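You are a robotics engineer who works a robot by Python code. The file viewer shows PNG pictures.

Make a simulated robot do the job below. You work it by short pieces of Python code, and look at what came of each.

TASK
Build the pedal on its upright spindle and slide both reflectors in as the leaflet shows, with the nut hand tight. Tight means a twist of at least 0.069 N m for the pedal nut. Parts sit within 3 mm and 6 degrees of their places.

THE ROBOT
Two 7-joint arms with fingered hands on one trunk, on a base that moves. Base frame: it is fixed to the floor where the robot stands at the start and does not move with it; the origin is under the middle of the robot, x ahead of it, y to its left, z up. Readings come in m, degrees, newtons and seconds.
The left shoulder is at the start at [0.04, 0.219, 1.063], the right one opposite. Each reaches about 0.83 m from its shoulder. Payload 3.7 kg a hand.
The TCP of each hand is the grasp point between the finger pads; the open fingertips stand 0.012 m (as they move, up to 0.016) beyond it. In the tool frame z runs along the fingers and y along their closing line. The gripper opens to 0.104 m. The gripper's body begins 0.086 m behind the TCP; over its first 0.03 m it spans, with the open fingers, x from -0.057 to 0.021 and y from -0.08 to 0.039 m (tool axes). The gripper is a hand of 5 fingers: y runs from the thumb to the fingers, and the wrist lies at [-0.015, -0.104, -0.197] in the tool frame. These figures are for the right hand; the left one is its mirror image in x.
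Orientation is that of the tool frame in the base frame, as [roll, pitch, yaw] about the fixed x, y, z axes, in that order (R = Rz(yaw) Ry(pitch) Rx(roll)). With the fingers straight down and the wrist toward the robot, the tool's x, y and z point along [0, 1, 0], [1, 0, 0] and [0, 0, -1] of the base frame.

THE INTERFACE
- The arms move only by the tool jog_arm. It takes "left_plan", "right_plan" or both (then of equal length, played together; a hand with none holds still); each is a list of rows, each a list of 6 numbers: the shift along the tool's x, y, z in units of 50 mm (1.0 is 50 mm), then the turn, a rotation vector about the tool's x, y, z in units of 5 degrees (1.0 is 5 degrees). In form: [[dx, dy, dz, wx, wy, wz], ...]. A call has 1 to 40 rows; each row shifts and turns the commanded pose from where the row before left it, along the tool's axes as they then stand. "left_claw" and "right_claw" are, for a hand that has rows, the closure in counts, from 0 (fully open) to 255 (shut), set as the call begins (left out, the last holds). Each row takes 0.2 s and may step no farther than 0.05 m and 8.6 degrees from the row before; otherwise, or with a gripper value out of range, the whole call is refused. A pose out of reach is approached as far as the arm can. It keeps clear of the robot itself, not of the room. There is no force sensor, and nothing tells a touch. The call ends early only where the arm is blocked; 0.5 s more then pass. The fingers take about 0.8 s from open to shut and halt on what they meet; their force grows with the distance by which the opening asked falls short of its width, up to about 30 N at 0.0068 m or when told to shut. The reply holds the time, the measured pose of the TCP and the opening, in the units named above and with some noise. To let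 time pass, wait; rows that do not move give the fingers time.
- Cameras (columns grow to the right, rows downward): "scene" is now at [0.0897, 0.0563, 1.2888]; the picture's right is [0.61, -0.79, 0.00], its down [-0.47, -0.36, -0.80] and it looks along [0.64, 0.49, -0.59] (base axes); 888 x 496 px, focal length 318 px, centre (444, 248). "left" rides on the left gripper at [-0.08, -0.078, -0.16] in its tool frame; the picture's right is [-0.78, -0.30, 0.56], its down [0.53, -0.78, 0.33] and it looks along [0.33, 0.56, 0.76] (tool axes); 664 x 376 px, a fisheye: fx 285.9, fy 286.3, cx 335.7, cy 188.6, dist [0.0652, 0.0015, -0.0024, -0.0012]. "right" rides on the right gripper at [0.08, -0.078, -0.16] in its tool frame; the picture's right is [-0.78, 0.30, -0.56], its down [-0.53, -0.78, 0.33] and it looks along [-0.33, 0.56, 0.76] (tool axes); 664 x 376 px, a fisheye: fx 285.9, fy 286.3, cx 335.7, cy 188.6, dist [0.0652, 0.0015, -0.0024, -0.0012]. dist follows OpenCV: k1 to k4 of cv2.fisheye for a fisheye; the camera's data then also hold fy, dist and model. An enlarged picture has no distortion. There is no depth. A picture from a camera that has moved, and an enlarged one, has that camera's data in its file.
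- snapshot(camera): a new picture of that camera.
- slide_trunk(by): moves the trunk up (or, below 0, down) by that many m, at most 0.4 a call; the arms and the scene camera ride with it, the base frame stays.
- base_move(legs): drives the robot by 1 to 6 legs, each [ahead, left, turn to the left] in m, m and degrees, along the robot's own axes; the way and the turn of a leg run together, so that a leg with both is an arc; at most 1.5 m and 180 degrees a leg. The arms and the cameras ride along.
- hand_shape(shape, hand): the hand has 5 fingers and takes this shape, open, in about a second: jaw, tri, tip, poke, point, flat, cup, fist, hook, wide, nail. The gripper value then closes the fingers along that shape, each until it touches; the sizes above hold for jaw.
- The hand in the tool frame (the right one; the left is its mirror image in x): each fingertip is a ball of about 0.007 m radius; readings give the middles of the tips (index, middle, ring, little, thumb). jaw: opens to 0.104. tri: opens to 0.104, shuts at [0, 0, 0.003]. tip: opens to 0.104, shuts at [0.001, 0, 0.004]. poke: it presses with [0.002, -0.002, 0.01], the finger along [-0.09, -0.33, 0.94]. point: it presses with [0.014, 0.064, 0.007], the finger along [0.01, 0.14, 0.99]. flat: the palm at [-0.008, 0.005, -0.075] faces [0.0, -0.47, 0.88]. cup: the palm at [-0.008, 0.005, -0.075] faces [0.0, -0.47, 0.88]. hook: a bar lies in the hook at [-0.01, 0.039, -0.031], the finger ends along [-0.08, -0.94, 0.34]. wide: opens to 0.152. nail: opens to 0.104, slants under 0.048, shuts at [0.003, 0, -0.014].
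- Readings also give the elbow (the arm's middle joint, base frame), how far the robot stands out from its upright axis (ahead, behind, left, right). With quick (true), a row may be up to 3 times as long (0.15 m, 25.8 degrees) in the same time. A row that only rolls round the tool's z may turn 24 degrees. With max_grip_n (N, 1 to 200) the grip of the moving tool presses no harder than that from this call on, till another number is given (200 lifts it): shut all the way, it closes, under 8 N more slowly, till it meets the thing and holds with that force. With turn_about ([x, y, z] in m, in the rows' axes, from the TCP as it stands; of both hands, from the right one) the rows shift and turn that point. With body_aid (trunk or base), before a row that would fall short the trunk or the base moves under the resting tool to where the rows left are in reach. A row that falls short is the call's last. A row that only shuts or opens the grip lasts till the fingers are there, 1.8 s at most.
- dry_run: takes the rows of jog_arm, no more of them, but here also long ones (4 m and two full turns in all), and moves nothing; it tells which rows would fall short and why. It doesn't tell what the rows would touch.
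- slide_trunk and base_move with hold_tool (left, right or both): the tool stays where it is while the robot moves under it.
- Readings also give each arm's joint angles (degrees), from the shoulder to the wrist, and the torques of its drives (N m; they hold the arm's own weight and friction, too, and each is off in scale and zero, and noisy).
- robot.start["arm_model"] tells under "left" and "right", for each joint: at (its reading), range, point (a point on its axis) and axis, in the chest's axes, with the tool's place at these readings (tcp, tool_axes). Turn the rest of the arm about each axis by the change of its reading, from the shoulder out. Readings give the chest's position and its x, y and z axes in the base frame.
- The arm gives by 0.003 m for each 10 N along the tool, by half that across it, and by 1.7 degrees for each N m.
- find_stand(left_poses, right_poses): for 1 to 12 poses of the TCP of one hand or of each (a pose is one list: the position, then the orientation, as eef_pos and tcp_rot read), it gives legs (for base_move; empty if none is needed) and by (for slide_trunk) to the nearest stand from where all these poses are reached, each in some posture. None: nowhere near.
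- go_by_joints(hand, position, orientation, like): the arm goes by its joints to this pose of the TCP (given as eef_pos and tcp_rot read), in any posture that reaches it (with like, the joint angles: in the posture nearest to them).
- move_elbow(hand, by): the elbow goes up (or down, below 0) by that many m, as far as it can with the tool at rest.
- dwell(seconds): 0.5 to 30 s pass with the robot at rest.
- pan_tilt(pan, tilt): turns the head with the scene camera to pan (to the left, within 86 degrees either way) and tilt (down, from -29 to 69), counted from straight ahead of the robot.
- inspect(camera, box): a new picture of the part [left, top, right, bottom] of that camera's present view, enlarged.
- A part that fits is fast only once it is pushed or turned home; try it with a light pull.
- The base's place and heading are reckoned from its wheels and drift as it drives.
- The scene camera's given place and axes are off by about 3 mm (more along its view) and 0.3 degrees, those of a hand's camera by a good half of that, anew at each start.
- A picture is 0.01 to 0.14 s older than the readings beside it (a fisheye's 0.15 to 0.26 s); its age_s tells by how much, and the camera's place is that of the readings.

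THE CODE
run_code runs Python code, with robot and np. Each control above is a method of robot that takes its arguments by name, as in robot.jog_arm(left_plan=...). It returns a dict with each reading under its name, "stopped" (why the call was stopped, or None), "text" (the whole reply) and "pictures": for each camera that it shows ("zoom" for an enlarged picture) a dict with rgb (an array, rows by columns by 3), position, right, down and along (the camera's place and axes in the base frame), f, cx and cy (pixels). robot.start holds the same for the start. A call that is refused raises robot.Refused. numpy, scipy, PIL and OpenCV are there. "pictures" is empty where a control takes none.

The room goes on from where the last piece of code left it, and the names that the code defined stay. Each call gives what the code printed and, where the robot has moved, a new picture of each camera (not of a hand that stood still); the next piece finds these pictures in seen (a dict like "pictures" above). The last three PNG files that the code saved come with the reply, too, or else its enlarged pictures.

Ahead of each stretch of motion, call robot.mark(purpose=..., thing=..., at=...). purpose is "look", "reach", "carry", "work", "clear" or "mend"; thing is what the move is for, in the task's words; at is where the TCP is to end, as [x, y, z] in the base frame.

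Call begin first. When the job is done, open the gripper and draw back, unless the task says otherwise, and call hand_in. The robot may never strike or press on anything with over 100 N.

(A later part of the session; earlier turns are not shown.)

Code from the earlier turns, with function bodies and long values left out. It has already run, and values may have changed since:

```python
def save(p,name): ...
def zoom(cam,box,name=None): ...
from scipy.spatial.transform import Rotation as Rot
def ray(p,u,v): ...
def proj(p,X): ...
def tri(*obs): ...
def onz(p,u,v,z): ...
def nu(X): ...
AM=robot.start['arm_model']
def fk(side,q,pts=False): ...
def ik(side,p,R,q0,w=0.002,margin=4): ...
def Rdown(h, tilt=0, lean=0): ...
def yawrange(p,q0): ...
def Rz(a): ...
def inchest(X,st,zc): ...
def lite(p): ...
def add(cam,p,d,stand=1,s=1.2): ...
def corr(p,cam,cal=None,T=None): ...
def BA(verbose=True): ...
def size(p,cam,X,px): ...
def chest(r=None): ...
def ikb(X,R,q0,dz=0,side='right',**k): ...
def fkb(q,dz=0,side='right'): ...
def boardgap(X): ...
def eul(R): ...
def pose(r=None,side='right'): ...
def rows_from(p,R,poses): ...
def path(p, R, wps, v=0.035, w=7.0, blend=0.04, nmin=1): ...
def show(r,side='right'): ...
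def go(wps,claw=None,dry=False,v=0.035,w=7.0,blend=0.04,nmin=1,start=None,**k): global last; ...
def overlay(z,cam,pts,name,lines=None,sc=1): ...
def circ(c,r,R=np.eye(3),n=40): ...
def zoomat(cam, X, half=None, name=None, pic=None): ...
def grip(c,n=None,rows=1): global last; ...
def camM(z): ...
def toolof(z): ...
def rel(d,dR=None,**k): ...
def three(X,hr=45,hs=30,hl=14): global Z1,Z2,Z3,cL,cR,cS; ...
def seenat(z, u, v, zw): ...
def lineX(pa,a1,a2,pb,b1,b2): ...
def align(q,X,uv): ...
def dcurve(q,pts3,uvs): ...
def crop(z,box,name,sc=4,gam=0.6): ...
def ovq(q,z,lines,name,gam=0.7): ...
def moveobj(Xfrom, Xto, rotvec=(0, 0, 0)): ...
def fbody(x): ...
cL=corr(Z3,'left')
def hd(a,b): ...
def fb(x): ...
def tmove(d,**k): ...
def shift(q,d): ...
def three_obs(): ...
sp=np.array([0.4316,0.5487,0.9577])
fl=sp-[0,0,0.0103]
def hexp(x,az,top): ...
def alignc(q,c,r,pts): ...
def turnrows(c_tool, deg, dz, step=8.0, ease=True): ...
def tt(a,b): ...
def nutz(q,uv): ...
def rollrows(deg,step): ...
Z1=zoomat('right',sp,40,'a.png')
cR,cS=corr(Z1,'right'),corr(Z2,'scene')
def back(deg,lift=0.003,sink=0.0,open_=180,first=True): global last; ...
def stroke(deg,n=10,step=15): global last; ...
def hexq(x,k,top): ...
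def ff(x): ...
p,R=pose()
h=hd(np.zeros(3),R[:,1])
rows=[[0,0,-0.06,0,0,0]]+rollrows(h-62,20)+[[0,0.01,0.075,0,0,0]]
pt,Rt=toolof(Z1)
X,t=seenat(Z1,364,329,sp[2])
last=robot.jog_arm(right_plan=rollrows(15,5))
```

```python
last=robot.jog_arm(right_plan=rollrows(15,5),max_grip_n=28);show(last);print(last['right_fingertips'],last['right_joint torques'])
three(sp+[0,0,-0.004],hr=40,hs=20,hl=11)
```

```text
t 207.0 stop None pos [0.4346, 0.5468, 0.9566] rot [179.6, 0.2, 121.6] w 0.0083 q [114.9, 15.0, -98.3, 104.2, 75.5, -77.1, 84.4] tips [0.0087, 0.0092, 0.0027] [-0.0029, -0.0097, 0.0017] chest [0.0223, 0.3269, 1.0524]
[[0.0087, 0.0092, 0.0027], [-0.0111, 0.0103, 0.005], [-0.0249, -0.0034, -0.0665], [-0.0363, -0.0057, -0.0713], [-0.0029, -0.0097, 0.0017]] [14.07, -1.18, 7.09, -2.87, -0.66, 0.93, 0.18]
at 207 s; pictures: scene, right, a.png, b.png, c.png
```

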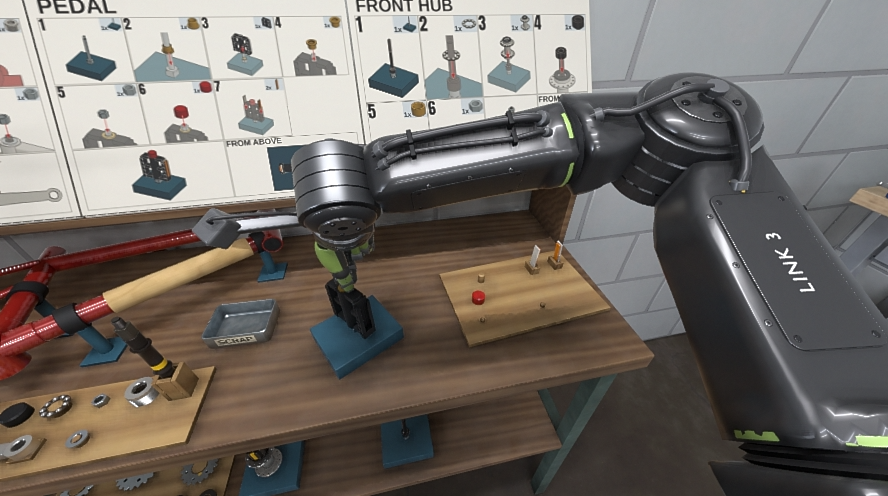

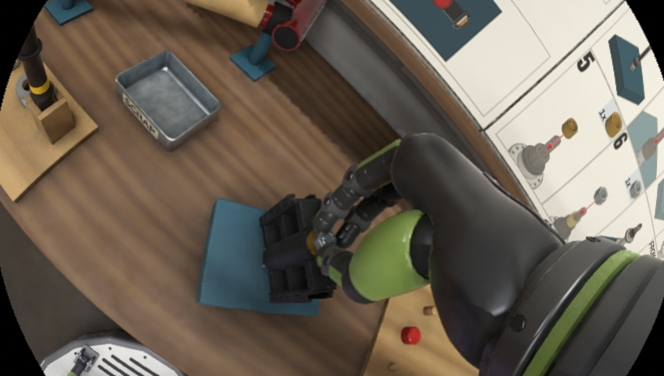

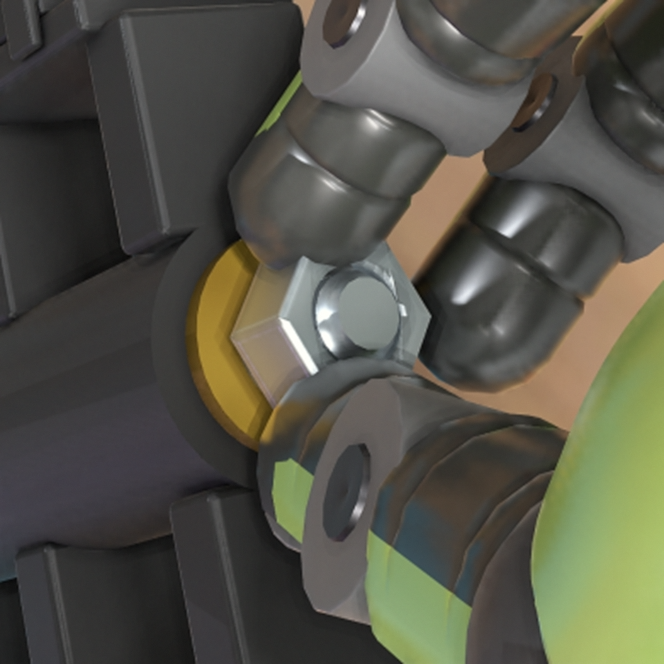

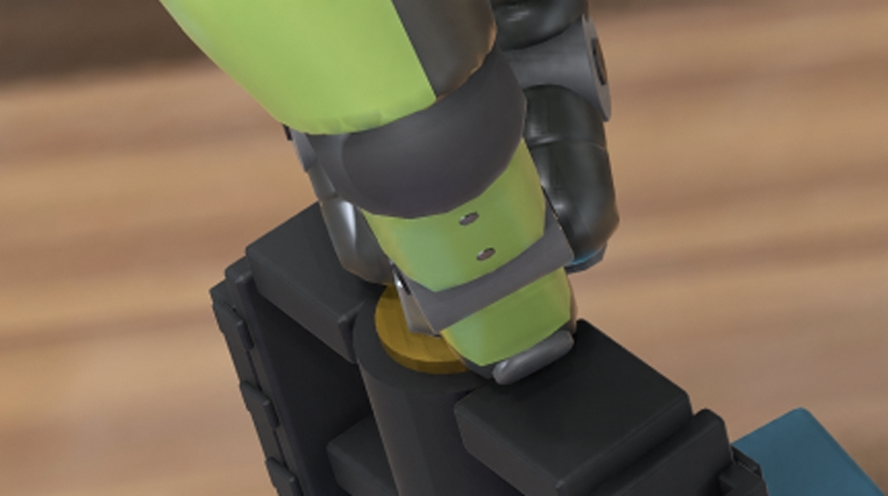

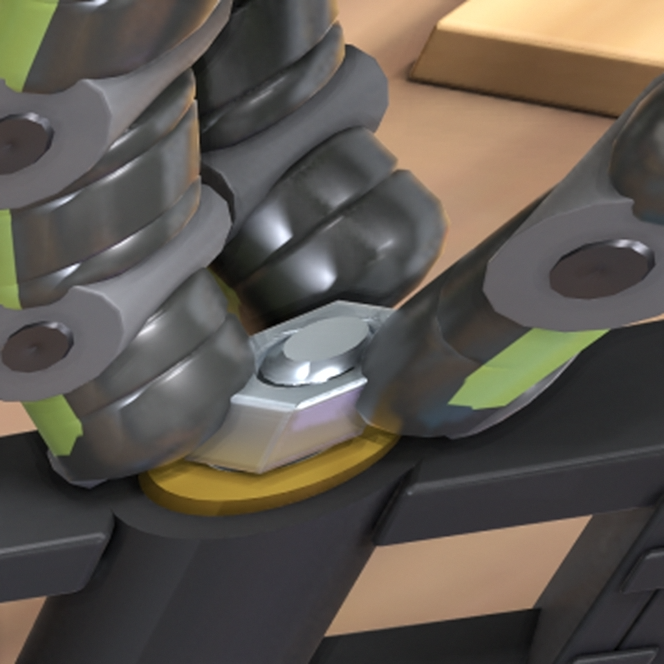

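```python
last=robot.jog_arm(right_plan=rollrows(20,5));show(last);print(last['right_fingertips'],last['right_joint torques'])
three(sp+[0,0,-0.004],hr=40,hs=20,hl=11)
```

```text
t 208.9 stop None pos [0.4262, 0.5498, 0.9598] rot [180.0, 0.1, 102.1] w 0.0 q [116.3, 8.0, -98.6, 99.3, 78.8, -88.6, 102.2] tips [0.0076, -0.0014, 0.0021] [-0.0006, -0.005, 0.0015] chest [0.0185, 0.3282, 1.0523]
[[0.0076, -0.0014, 0.0021], [-0.0088, -0.0037, -0.0001], [-0.0246, -0.0045, -0.0654], [-0.0378, -0.0067, -0.0704], [-0.0006, -0.005, 0.0015]] [11.3, 3.06, 0.7, -5.57, -1.94, -1.43, 0.04]
at 209 s; pictures: scene, right, left, a.png, b.png, c.png
```

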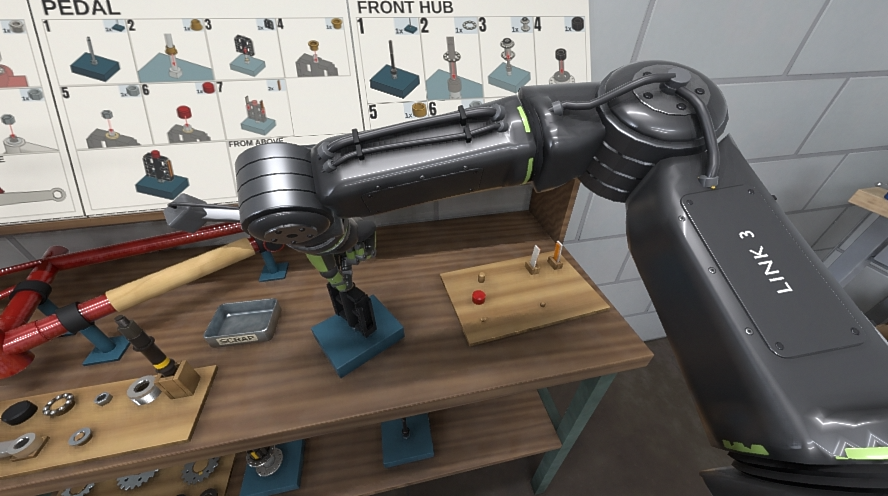

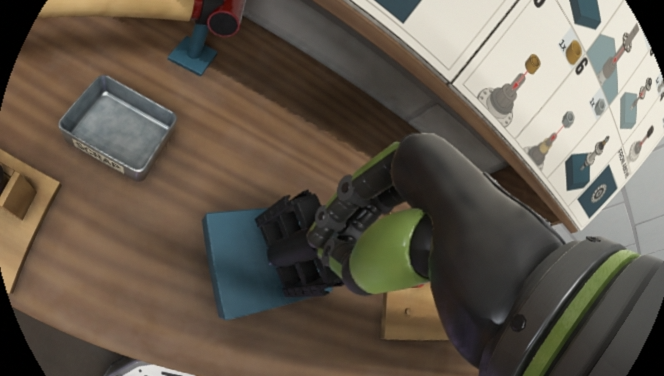

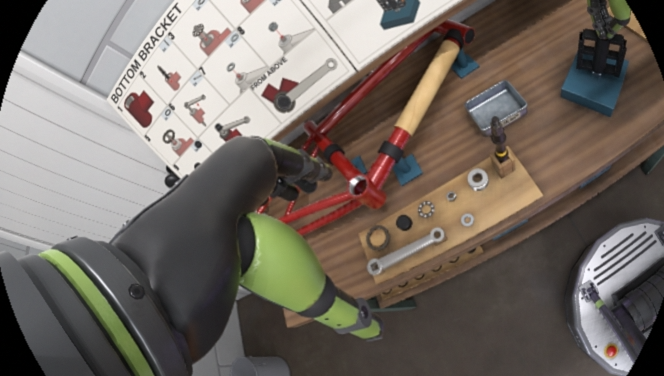

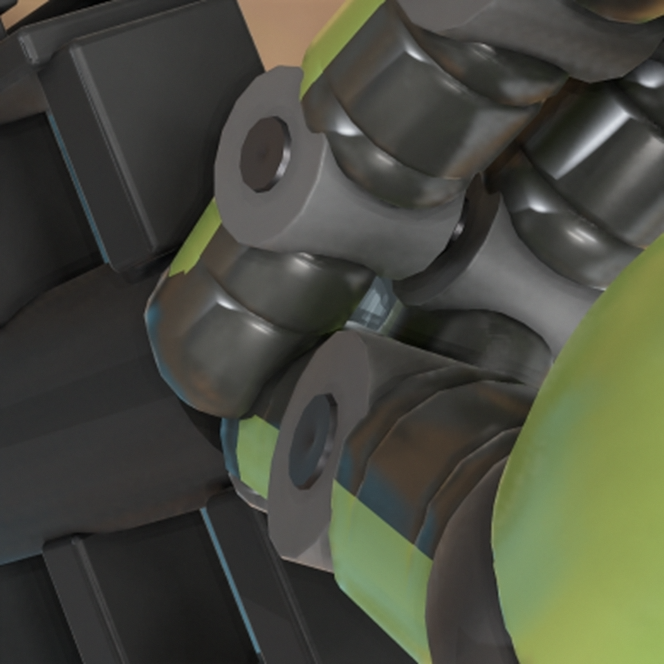

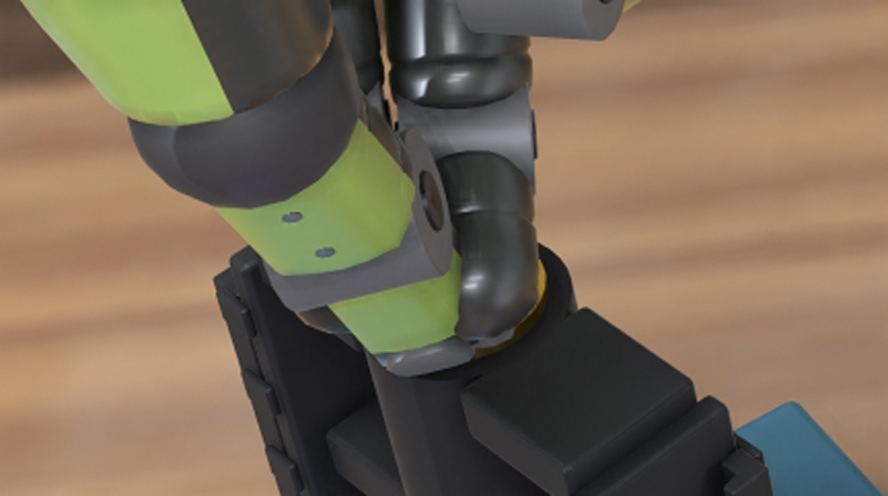

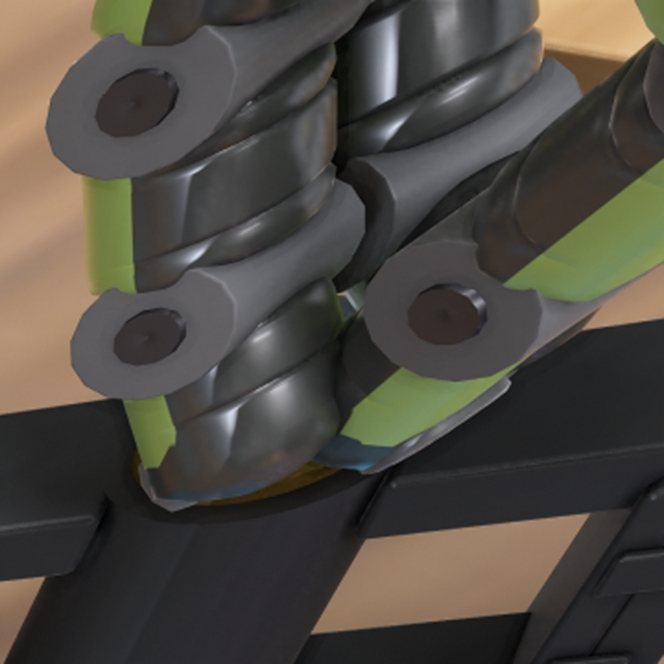

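```python
p,R=pose()
robot.mark(purpose='clear',thing='pedal nut',at=(sp+[0,0,0.018]).round(4).tolist())
last=robot.jog_arm(right_plan=[[0,0,-0.2,0,0,0],[0,0,-0.15,0,0,0],[0]*6],right_claw=150,max_grip_n=10);show(last)
three(sp+[0,0,-0.004],hr=40,hs=14,hl=11)
Kb=zoomat('scene',fl-[0,0,0.06],55)
```

```text
t 210.0 stop None pos [0.432, 0.5487, 0.973] rot [179.9, 0.2, 101.7] w 0.0406 q [116.8, 8.3, -98.2, 98.7, 79.2, -89.2, 101.3] tips [0.0087, 0.0285, 0.0042] [0.0005, -0.0286, 0.003] chest [0.0207, 0.329, 1.06]
at 210 s; pictures: scene, right, left, a.png, b.png, c.png
```

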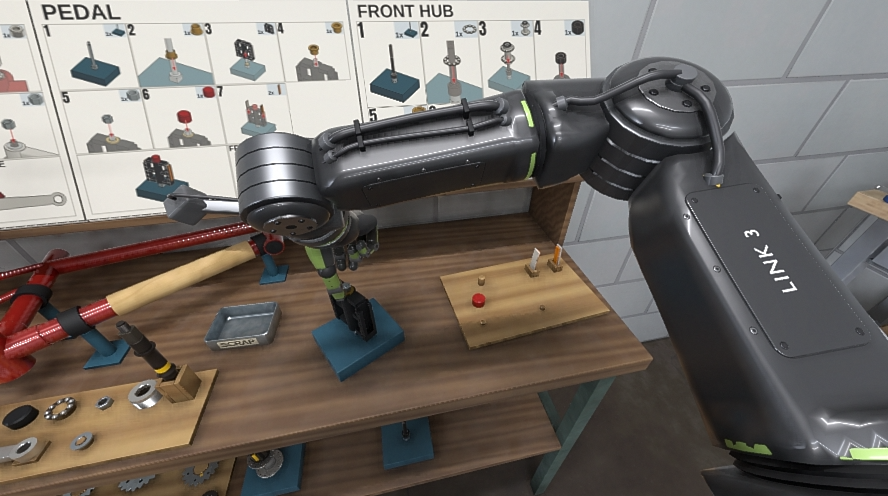

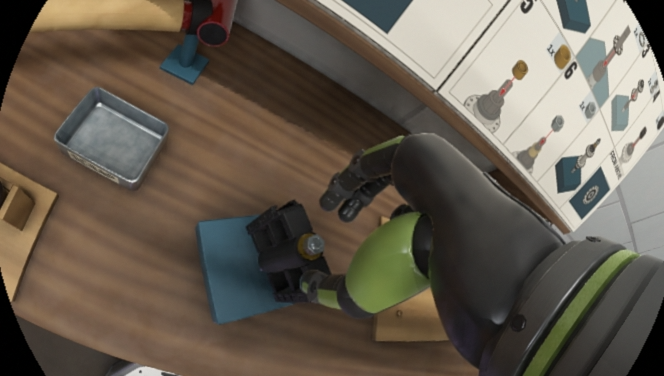

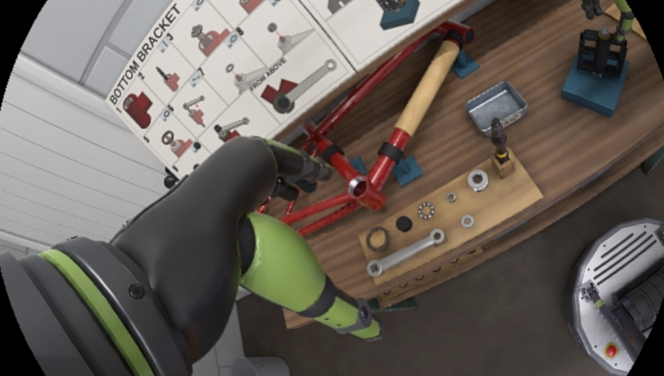

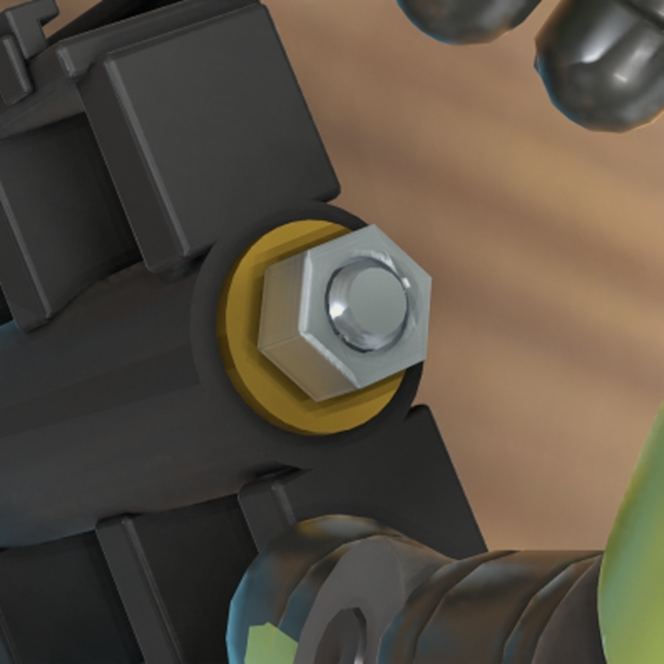

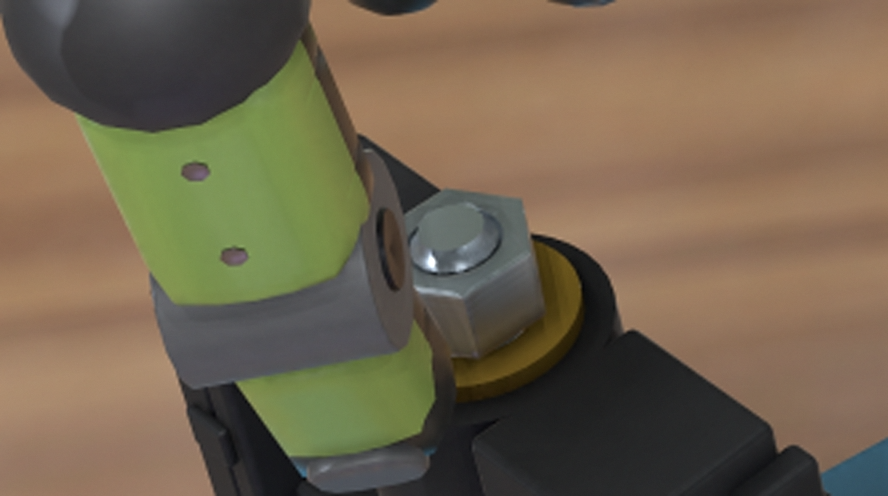

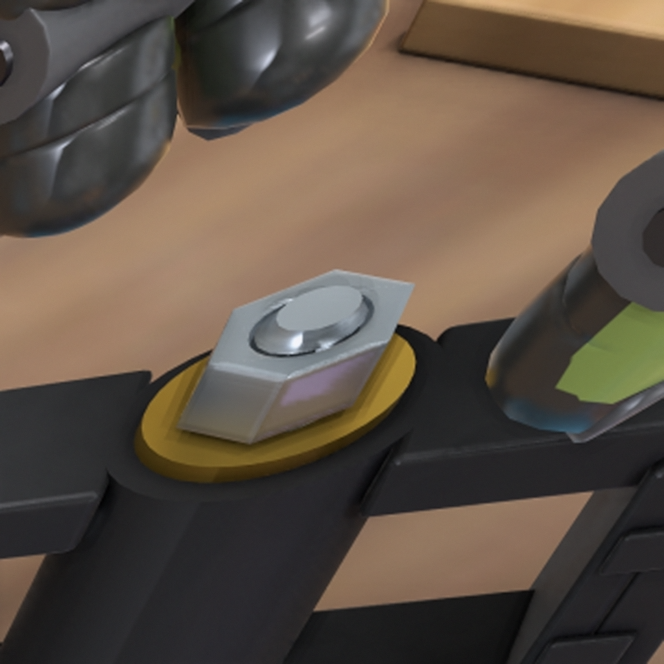

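```python
qR=align(cR,sp,(378,299));qS=align(cS,sp,(447,227));qL=align(cL,sp,(320,308))
def cornaz(q,uvs,z=0.9555):
    cs=np.array([onz(q,u,v,z) for u,v in uvs]);cc=cs.mean(0) if len(uvs)==6 else sp;return (np.degrees(np.arctan2(*(cs-cc)[:,1::-1].T))%60).round(1)
print('R',cornaz(qR,[(373,224),(433,277),(425,358),(358,388),(300,334),(307,252)]))
print('L now',cornaz(qL,[(335,269),(414,283),(393,339),(284,379),(209,364),(231,310)]))
print('L 202s',cornaz(qL,[(u-20,v-9) for u,v in [(353,279),(433,291),(413,347),(305,387),(228,372),(249,320)]]))
print('body',hd(onz(qR,185,257,0.9455),onz(qR,105,63,0.9455)),hd(onz(qR,340,195,0.9455),onz(qR,262,3,0.9455)))
save(Kb,'a.png')
```

```text
R [29.3 28.9 29.5 27.5 29.4 30.3]
L now [29.2 30.3 29.9 28.4 30.2 30.1]
L 202s [29.5 31.  30.6 29.3 29.4 31.4]
body 61.28566258264409 60.41034760792727
at 210 s; pictures: a.png
```

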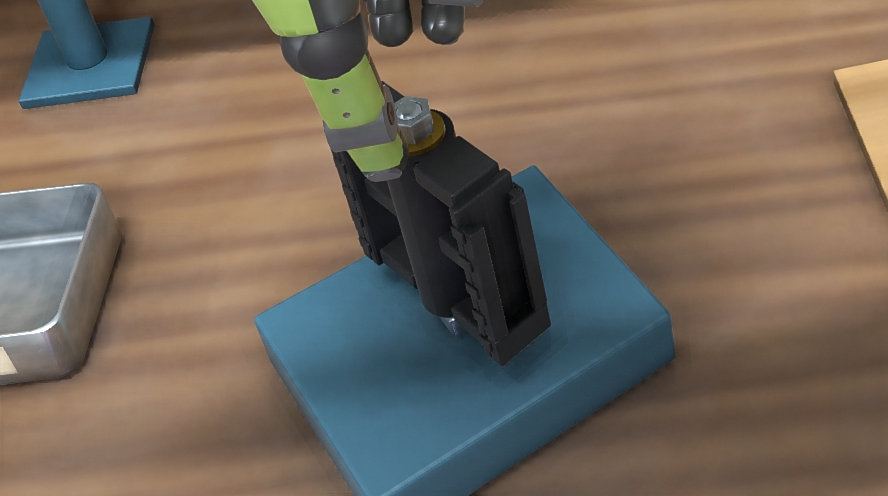

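```python
def wristM(q,tau):
    m=AM['right'];R=np.eye(3);A=[]
    for i in range(7):
        a=np.array(m['axis'][i]);a/=np.linalg.norm(a);A.append(R@a);R=R@Rot.from_rotvec(a*np.radians(q[i]-m['at'][i])).as_matrix()
    Rt=R@np.array(m['tool_axes']).T;J=np.array(A[4:])@Rt
    return np.linalg.solve(J,np.array(tau[-3:]))
rh=np.array([0.015,0.104,0.197]);rh/=np.linalg.norm(rh)
LOG={'free1':([110.1,22.8,-94.7,103.8,81.9,-62.3,48.8],[-0.47,0.54,0.04]),'free2':([110.4,22.7,-94.5,103.7,82.2,-62.5,49.0],[-0.55,0.35,0.06]),
'free3':([86.1,22.4,-69.4,104.3,70.9,-76.1,28.2],[-0.31,0.64,0.04]),'free4':(last['right_joint angles'],last['right_joint torques']),
'grip0':([110.1,22.9,-94.6,104,81.5,-62.1,49.2],[-0.19,-0.11,-0.06]),'tw15':([112.6,19.4,-96.3,105.1,76.7,-69.4,67.7],[-0.42,0.01,0.0]),
'tw30':([114.9,15,-98.3,104.2,75.5,-77.1,84.4],[-0.66,0.93,0.18]),'tw50':([116.3,8,-98.6,99.3,78.8,-88.6,102.2],[-1.94,-1.43,0.04]),
'run1':([115.4,-5.4,-101.1,79.8,90.8,-108.6,133.1],[0.09,-1.64,-0.17]),'run2':([114.5,-5.2,-99.9,79.4,89.9,-109.6,132.8],[0.21,-1.16,-0.11]),'run3':([112.5,-4.9,-98.9,80.2,87.9,-110.4,133.5],[0,-1.45,-0.08]),'run4':([114.4,-5.5,-100.8,79.5,90,-109.3,133.2],[0.14,-0.86,-0.13]),
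'run5':([112.2,-7.6,-99.7,74.1,91.7,-113.8,139.5],[-0.21,-1.61,-0.06]),'run6':([111.7,-7.6,-99.1,74.2,90.9,-114.4,139.7],[0.03,-1.5,-0.13]),'slip':([116.2,-5.2,-100.9,79.5,91.1,-108.5,132.6],[0.93,-1.24,-0.21])}
for k,(q,t) in LOG.items(): M=wristM(q,t);print(k,M,'about line to TCP',round(M@rh,3))
```

```text
free1 [-0.7709  0.0582  0.0062] about line to TCP -0.019
free2 [-0.7212 -0.0942  0.1462] about line to TCP 0.037
free3 [-0.7196  0.0338  0.0246] about line to TCP -0.011
free4 [-0.7373 -0.0187  0.0016] about line to TCP -0.057
grip0 [-0.0668 -0.1982  0.0743] about line to TCP -0.031
tw15 [-0.4189 -0.1286  0.0969] about line to TCP -0.003
tw30 [-0.8058  0.7915 -0.3711] about line to TCP -0.013
tw50 [-2.1997 -0.7646  0.6264] about line to TCP 0.049
run1 [-1.0929 -1.0793  0.6006] about line to TCP -0.046
run2 [-0.6532 -0.8457  0.4996] about line to TCP 0.003
run3 [-1.0196 -0.8718  0.5569] about line to TCP 0.017
run4 [-0.5137 -0.6351  0.3159] about line to TCP -0.052
run5 [-1.3904 -0.7158  0.4644] about line to TCP -0.017
run6 [-1.1607 -0.8373  0.4683] about line to TCP -0.055
slip [-0.169  -1.3475  0.7526] about line to TCP 0.025
at 210 s; pictures: none, as the robot has not moved
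```

```python
RT=Rdown(2,0,-5)
cT=np.array([-0.0045,-0.0005,0.0032])
X,t=seenat(Z1,378,299,sp[2]);print(X,t,toolof(Z1)[0],pose()[0])
tg=X-[0,0,sp[2]-0.9542]-RT@cT;print(tg)
robot.mark(purpose='work',thing='pedal nut',at=tg.round(4).tolist())
go([(tg+[0,0,0.006],RT),(tg,RT)],claw=190,v=0.004,w=4,blend=0.003)
three(sp+[0,0,-0.004],hr=40,hs=20,hl=12)
print(last['right_fingertips'])
```

```text
[0.4322 0.5502 0.9576] [0.0015 0.0005 0.0153] [0.4336 0.5474 0.9731] [0.432  0.5487 0.973 ]
[0.4323 0.5547 0.9574]
t 211.5 stop None pos [0.433, 0.5537, 0.957] rot [175.4, 0.1, 92.2] w 0.0254 q [116.4, 2.9, -101.1, 97.3, 76.8, -94.2, 113.1] tips [0.0084, 0.0199, 0.004] [-0.0002, -0.0208, 0.0026] chest [0.0207, 0.329, 1.06]
err mm [ 0.7246 -0.987  -0.3785] deg [-0.3998  0.0829  0.2077]
[[0.0084, 0.0199, 0.004], [-0.008, 0.02, 0.0046], [-0.0244, -0.007, -0.056], [-0.0365, -0.0083, -0.0611], [-0.0002, -0.0208, 0.0026]]
at 211 s; pictures: scene, right, a.png, b.png, c.png
```

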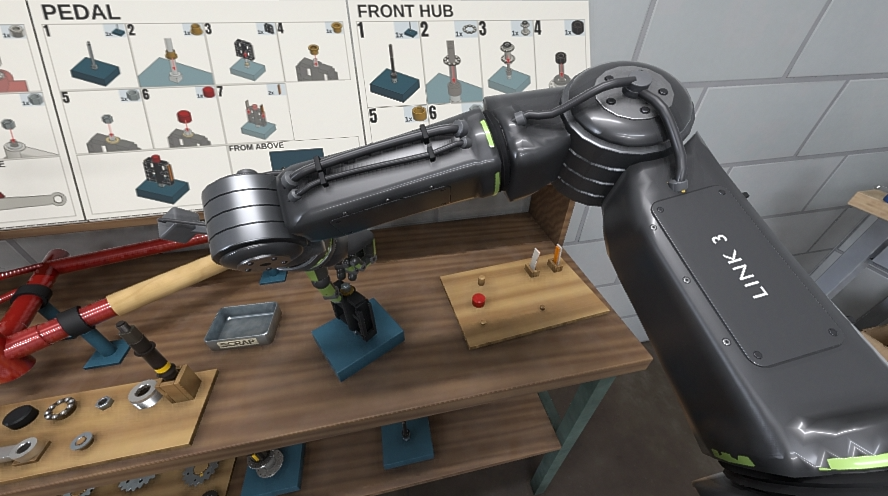

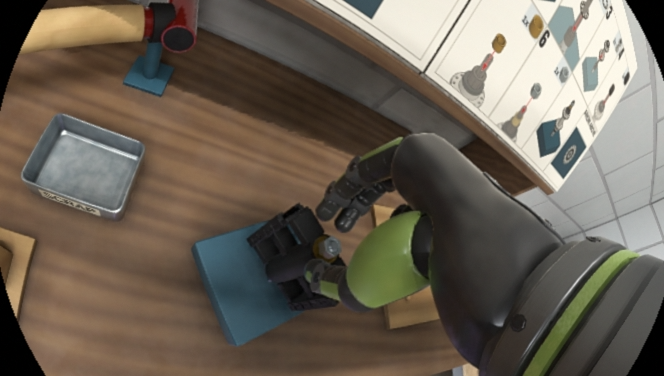

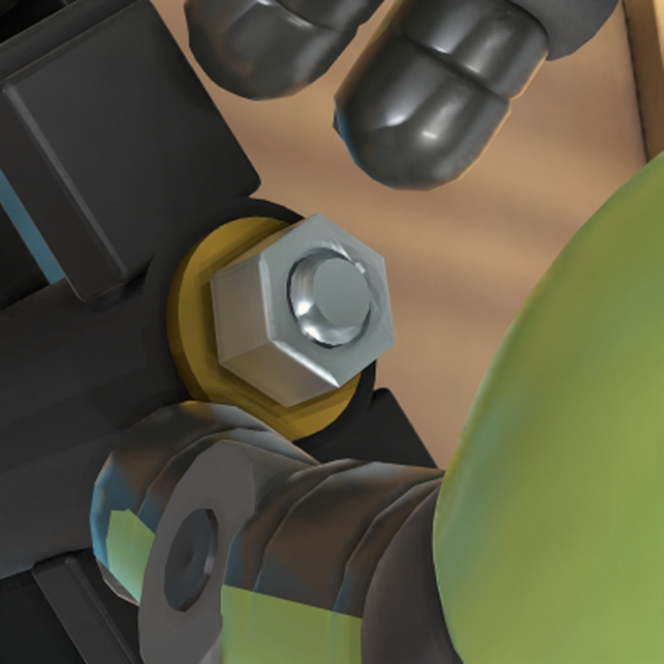

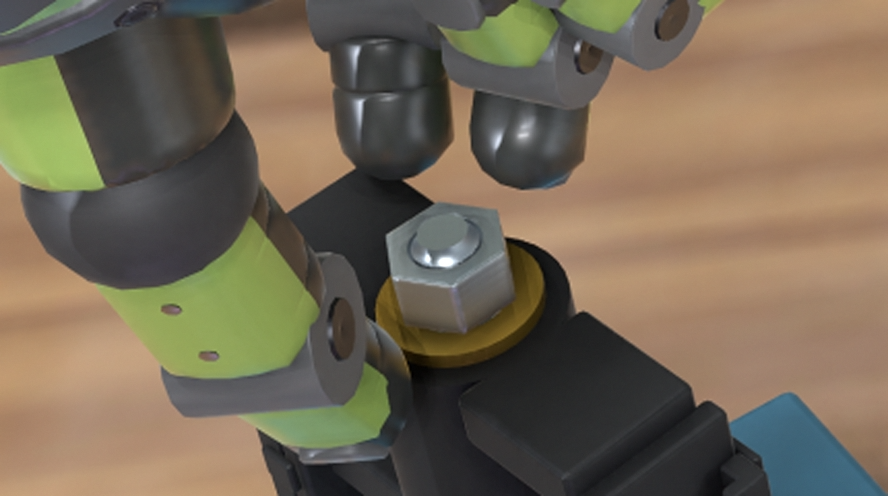

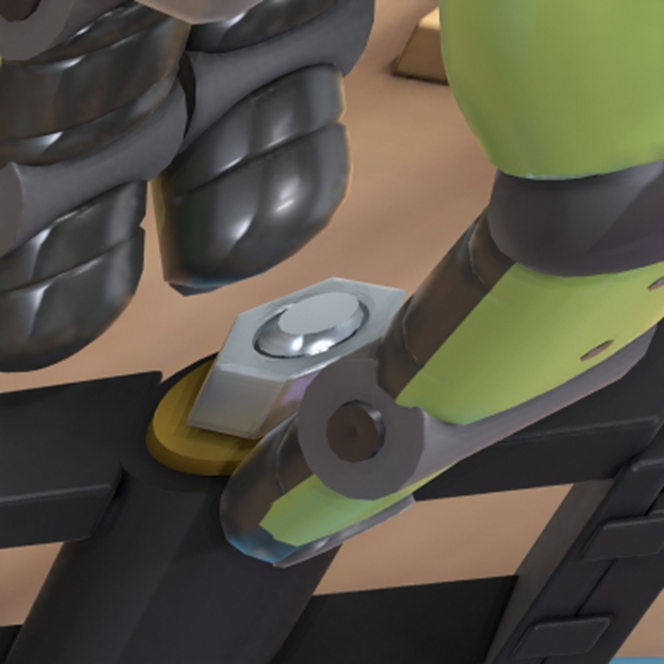

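```python
qR=align(cR,sp,(342,291));qS=align(cS,sp,(443,232));pt,Rt=toolof(Z1)
Xm,e=tri((qR,411,110),(qS,527,131));Xi,e2=tri((qR,262,22),(qS,394,122));H=Rdown(2)
print('middle',Xm,H.T@(Xm-sp)*1000,e,'index',Xi,H.T@(Xi-sp)*1000,e2)
print(seenat(Z1,342,291,sp[2]),pt)
def avgM(n=5):
    global last
    Ms=[]
    for i in range(n):
        last=robot.dwell(seconds=0.5);Ms.append(wristM(last['right_joint angles'],last['right_joint torques']))
    Ms=np.array(Ms);print('M',Ms.mean(0),'line',(Ms@rh).round(3),(Ms@rh).mean().round(3));return Ms
```

```text
middle [0.4522 0.5469 0.9557] [-2.527  20.4977  1.9941] [0.3348 0.3348] index [0.4509 0.5636 0.9557] [14.2497 19.8232  2.0191] [0.2399 0.2399]
(array([0.4317, 0.5499, 0.9573]), array([-0.0037, -0.0014, -0.0004])) [0.4332 0.5554 0.9574]
at 211 s; pictures: none, as the robot has not moved
```

```python
p,R=pose();d=H@np.array([-0.001,-0.0007,0.0009])
last=robot.jog_arm(right_plan=rows_from(p,R,[(p+d,R)]));show(last)
M0=avgM(5)
grip(255,26);print(last['right_fingertips'])
M1=avgM(4)
three(sp+[0,0,-0.004],hr=40,hs=20,hl=12)
```

```text
t 211.9 stop None pos [0.4313, 0.5524, 0.9564] rot [175.4, 0.1, 92.3] w 0.0254 q [116.4, 3.0, -101.1, 97.6, 76.7, -94.2, 113.3] tips [0.0084, 0.0199, 0.004] [-0.0002, -0.0208, 0.0026] chest [0.0206, 0.329, 1.06]
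M [-0.7893 -0.0299  0.0576] line [-0.018 -0.038  0.013  0.008 -0.044] -0.016
t 216.0 stop None pos [0.4322, 0.5532, 0.9583] rot [175.1, 0.1, 92.3] w 0.0037 q [116.4, 2.9, -101.1, 97.6, 76.6, -94.2, 113.3] tips [0.0067, -0.003, -0.0002] [0.0025, -0.0088, 0.002] chest [0.0204, 0.3293, 1.06]
[[0.0067, -0.003, -0.0002], [-0.0051, 0.0121, 0.0037], [-0.0257, -0.0068, -0.0603], [-0.035, -0.0069, -0.0656], [0.0025, -0.0088, 0.002]]
M [-0.3991 -1.5651  0.7945] line [-0.049 -0.045 -0.087 -0.039] -0.055
at 218 s; pictures: scene, right, a.png, b.png, c.png
```

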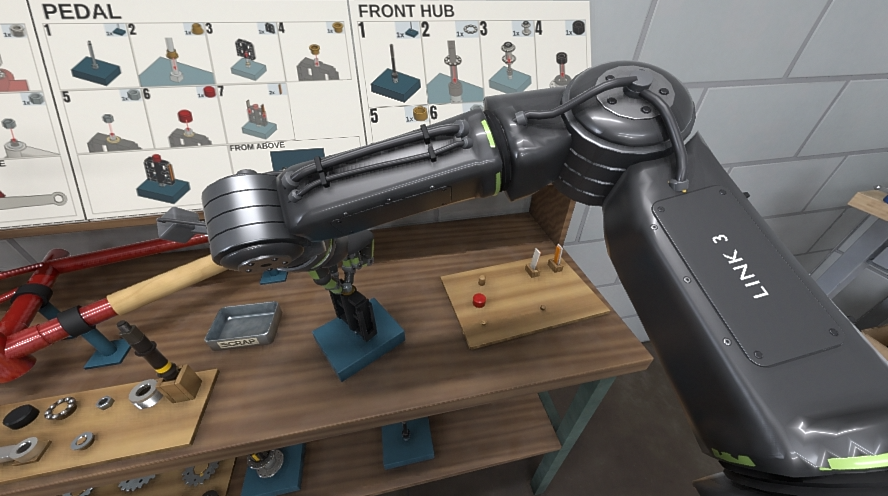

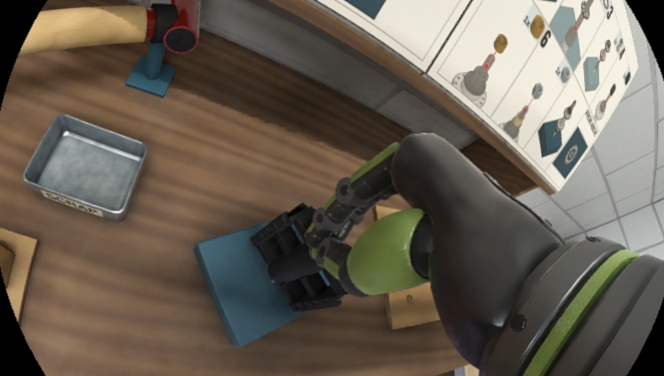

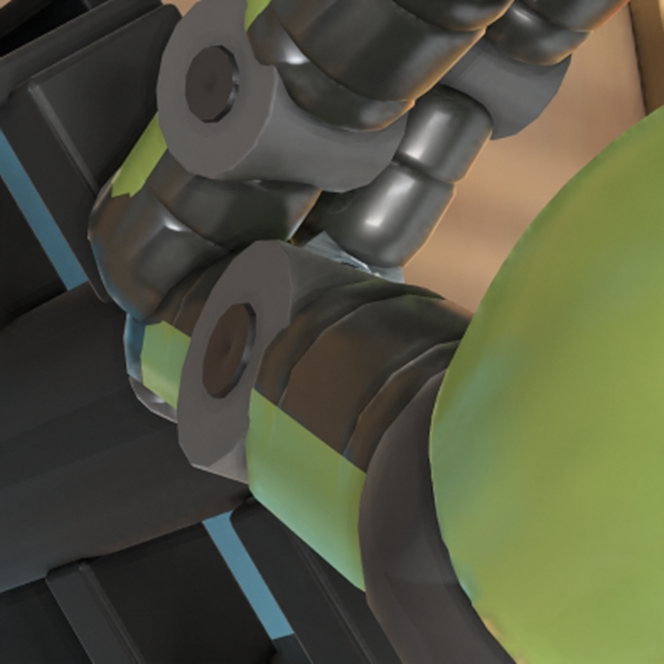

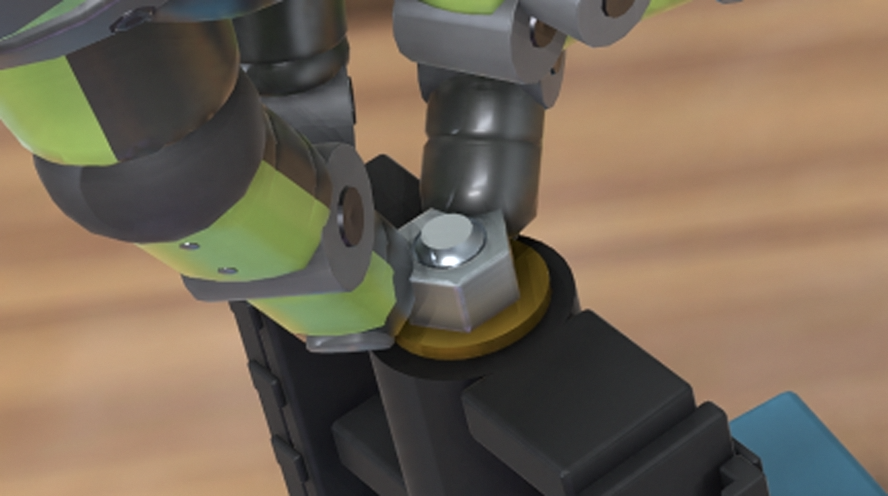

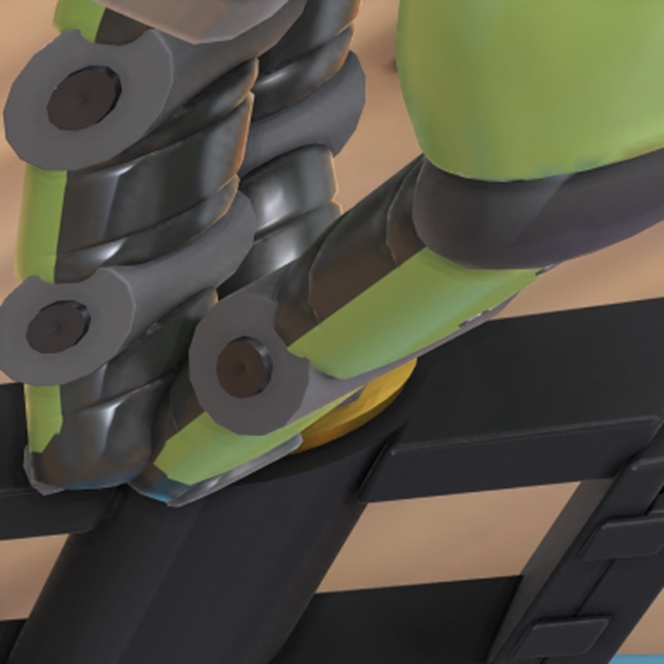

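```python
import inspect as _i
print(last['text'])
three(sp,40,30,30)
```

```text
clock: 218.1
left_eef_pos: [0.1324, 0.8832, 1.1593]
left_tcp_rot: [-179.9, 0.1, 113.5]
left_gripper_width: 0.1037
left_shape: jaw
left_fingertips: [[-0.0064, 0.0576, 0.0032], [0.0106, 0.0587, 0.0039], [0.0282, 0.0606, -0.0001], [0.0431, 0.0568, -0.0181], [0.0003, -0.0592, 0.0015]]
left_joint angles: [33.3, 115.0, 5.4, 97.6, 114.8, -88.0, 9.1]
left_joint torques: [2.55, 9.99, 5.76, -1.94, -0.11, 0.65, -0.12]
left_elbow: [-0.1958, 0.7861, 1.1869]
right_eef_pos: [0.4316, 0.5564, 0.9576]
right_tcp_rot: [175.2, -0.2, 92.4]
right_gripper_width: 0.0
right_shape: tri
right_fingertips: [[0.0092, -0.003, 0.0008], [-0.0073, 0.0111, 0.0052], [-0.0255, -0.004, -0.0642], [-0.037, -0.0056, -0.0694], [0.0035, -0.007, 0.0022]]
right_joint angles: [116.4, 3.0, -101.0, 97.5, 76.5, -94.0, 113.3]
right_joint torques: [12.43, 1.79, 3.35, -2.07, 0.32, -1.67, -0.28]
right_elbow: [0.4094, 0.2548, 1.1969]
trunk travel left (down, up): [-0.298, 0.174]
robot x, y, heading: [0.0179, 0.3276, 23.5]
stands out: [0.512, 0.4, 0.578, 0.276]
chest position: [0.022, 0.3304, 1.0592]
chest axes: [[0.9175, 0.3978, -0.001], [-0.3978, 0.9175, -0.0036], [-0.0005, 0.0036, 1.0]]
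head pan, tilt: [-13.9, 38.0]
at 218 s; pictures: a.png, b.png, c.png
```

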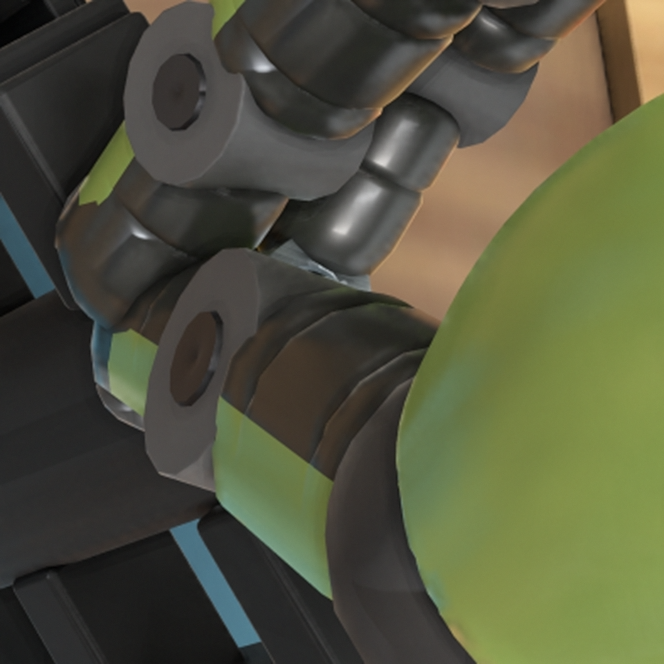

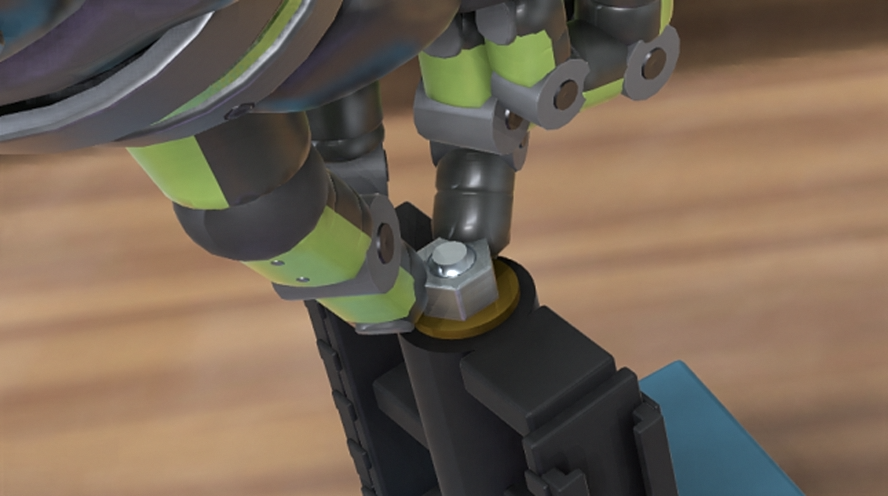

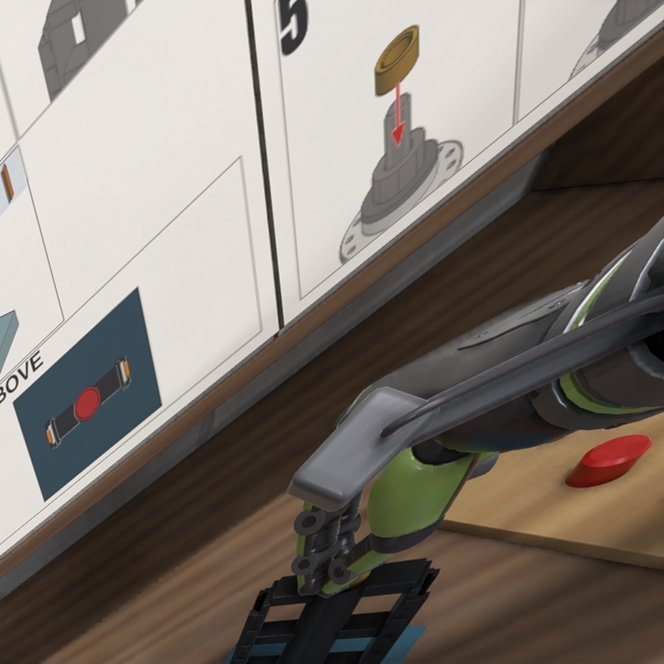

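```python
s=robot.snapshot(camera='left')['pictures']['left']
from PIL import Image
Image.fromarray(s['rgb']).resize((1328,752)).save('a.png')
pl,Rl=pose(side='left')
for nm,t in (('b.png',[0.0003,-0.0592,0.0015]),('c.png',[-0.0064,0.0576,0.0032])):
    X=pl+Rl@np.array(t);print(proj(corr(s,'left'),X))
    zoomat('left',X,35,nm)
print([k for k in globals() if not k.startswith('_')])
```

```text
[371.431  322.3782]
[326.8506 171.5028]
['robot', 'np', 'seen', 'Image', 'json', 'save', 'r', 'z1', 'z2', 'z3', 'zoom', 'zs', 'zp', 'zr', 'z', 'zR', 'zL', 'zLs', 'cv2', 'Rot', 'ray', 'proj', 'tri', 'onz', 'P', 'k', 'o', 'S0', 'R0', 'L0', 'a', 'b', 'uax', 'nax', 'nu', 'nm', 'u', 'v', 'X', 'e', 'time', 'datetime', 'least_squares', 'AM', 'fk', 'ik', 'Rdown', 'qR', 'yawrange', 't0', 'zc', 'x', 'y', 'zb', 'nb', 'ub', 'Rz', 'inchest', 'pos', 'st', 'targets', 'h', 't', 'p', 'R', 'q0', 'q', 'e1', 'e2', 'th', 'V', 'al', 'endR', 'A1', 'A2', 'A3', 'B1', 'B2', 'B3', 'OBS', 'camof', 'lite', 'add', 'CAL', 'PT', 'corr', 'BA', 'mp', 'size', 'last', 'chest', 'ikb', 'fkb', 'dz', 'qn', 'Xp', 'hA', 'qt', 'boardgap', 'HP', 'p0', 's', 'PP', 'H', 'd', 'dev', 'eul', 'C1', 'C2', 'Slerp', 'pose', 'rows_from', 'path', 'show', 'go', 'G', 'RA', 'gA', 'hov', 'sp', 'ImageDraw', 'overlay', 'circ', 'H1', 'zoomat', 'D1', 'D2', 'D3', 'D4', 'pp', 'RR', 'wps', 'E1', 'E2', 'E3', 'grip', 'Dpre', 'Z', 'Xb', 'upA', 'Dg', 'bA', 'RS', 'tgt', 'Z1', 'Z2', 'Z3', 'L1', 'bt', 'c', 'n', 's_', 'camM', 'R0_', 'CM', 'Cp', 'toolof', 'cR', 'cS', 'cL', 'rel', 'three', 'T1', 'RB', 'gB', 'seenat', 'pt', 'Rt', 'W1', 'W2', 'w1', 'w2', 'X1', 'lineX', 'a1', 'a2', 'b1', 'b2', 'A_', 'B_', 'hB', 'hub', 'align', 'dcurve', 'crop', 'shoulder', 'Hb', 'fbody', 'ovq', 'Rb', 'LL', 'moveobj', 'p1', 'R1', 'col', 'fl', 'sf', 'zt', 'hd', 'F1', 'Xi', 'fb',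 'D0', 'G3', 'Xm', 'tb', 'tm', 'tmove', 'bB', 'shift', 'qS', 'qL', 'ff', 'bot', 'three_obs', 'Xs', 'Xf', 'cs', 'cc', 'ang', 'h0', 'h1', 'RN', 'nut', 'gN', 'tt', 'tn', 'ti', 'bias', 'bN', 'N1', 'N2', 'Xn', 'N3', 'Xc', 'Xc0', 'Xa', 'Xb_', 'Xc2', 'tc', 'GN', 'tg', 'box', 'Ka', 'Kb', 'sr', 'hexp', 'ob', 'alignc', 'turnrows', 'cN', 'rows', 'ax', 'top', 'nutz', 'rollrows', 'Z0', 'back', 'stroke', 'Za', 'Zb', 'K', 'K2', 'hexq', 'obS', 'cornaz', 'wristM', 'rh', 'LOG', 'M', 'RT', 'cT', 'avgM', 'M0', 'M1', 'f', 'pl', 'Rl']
at 218 s; pictures: a.png, b.png, c.png
```

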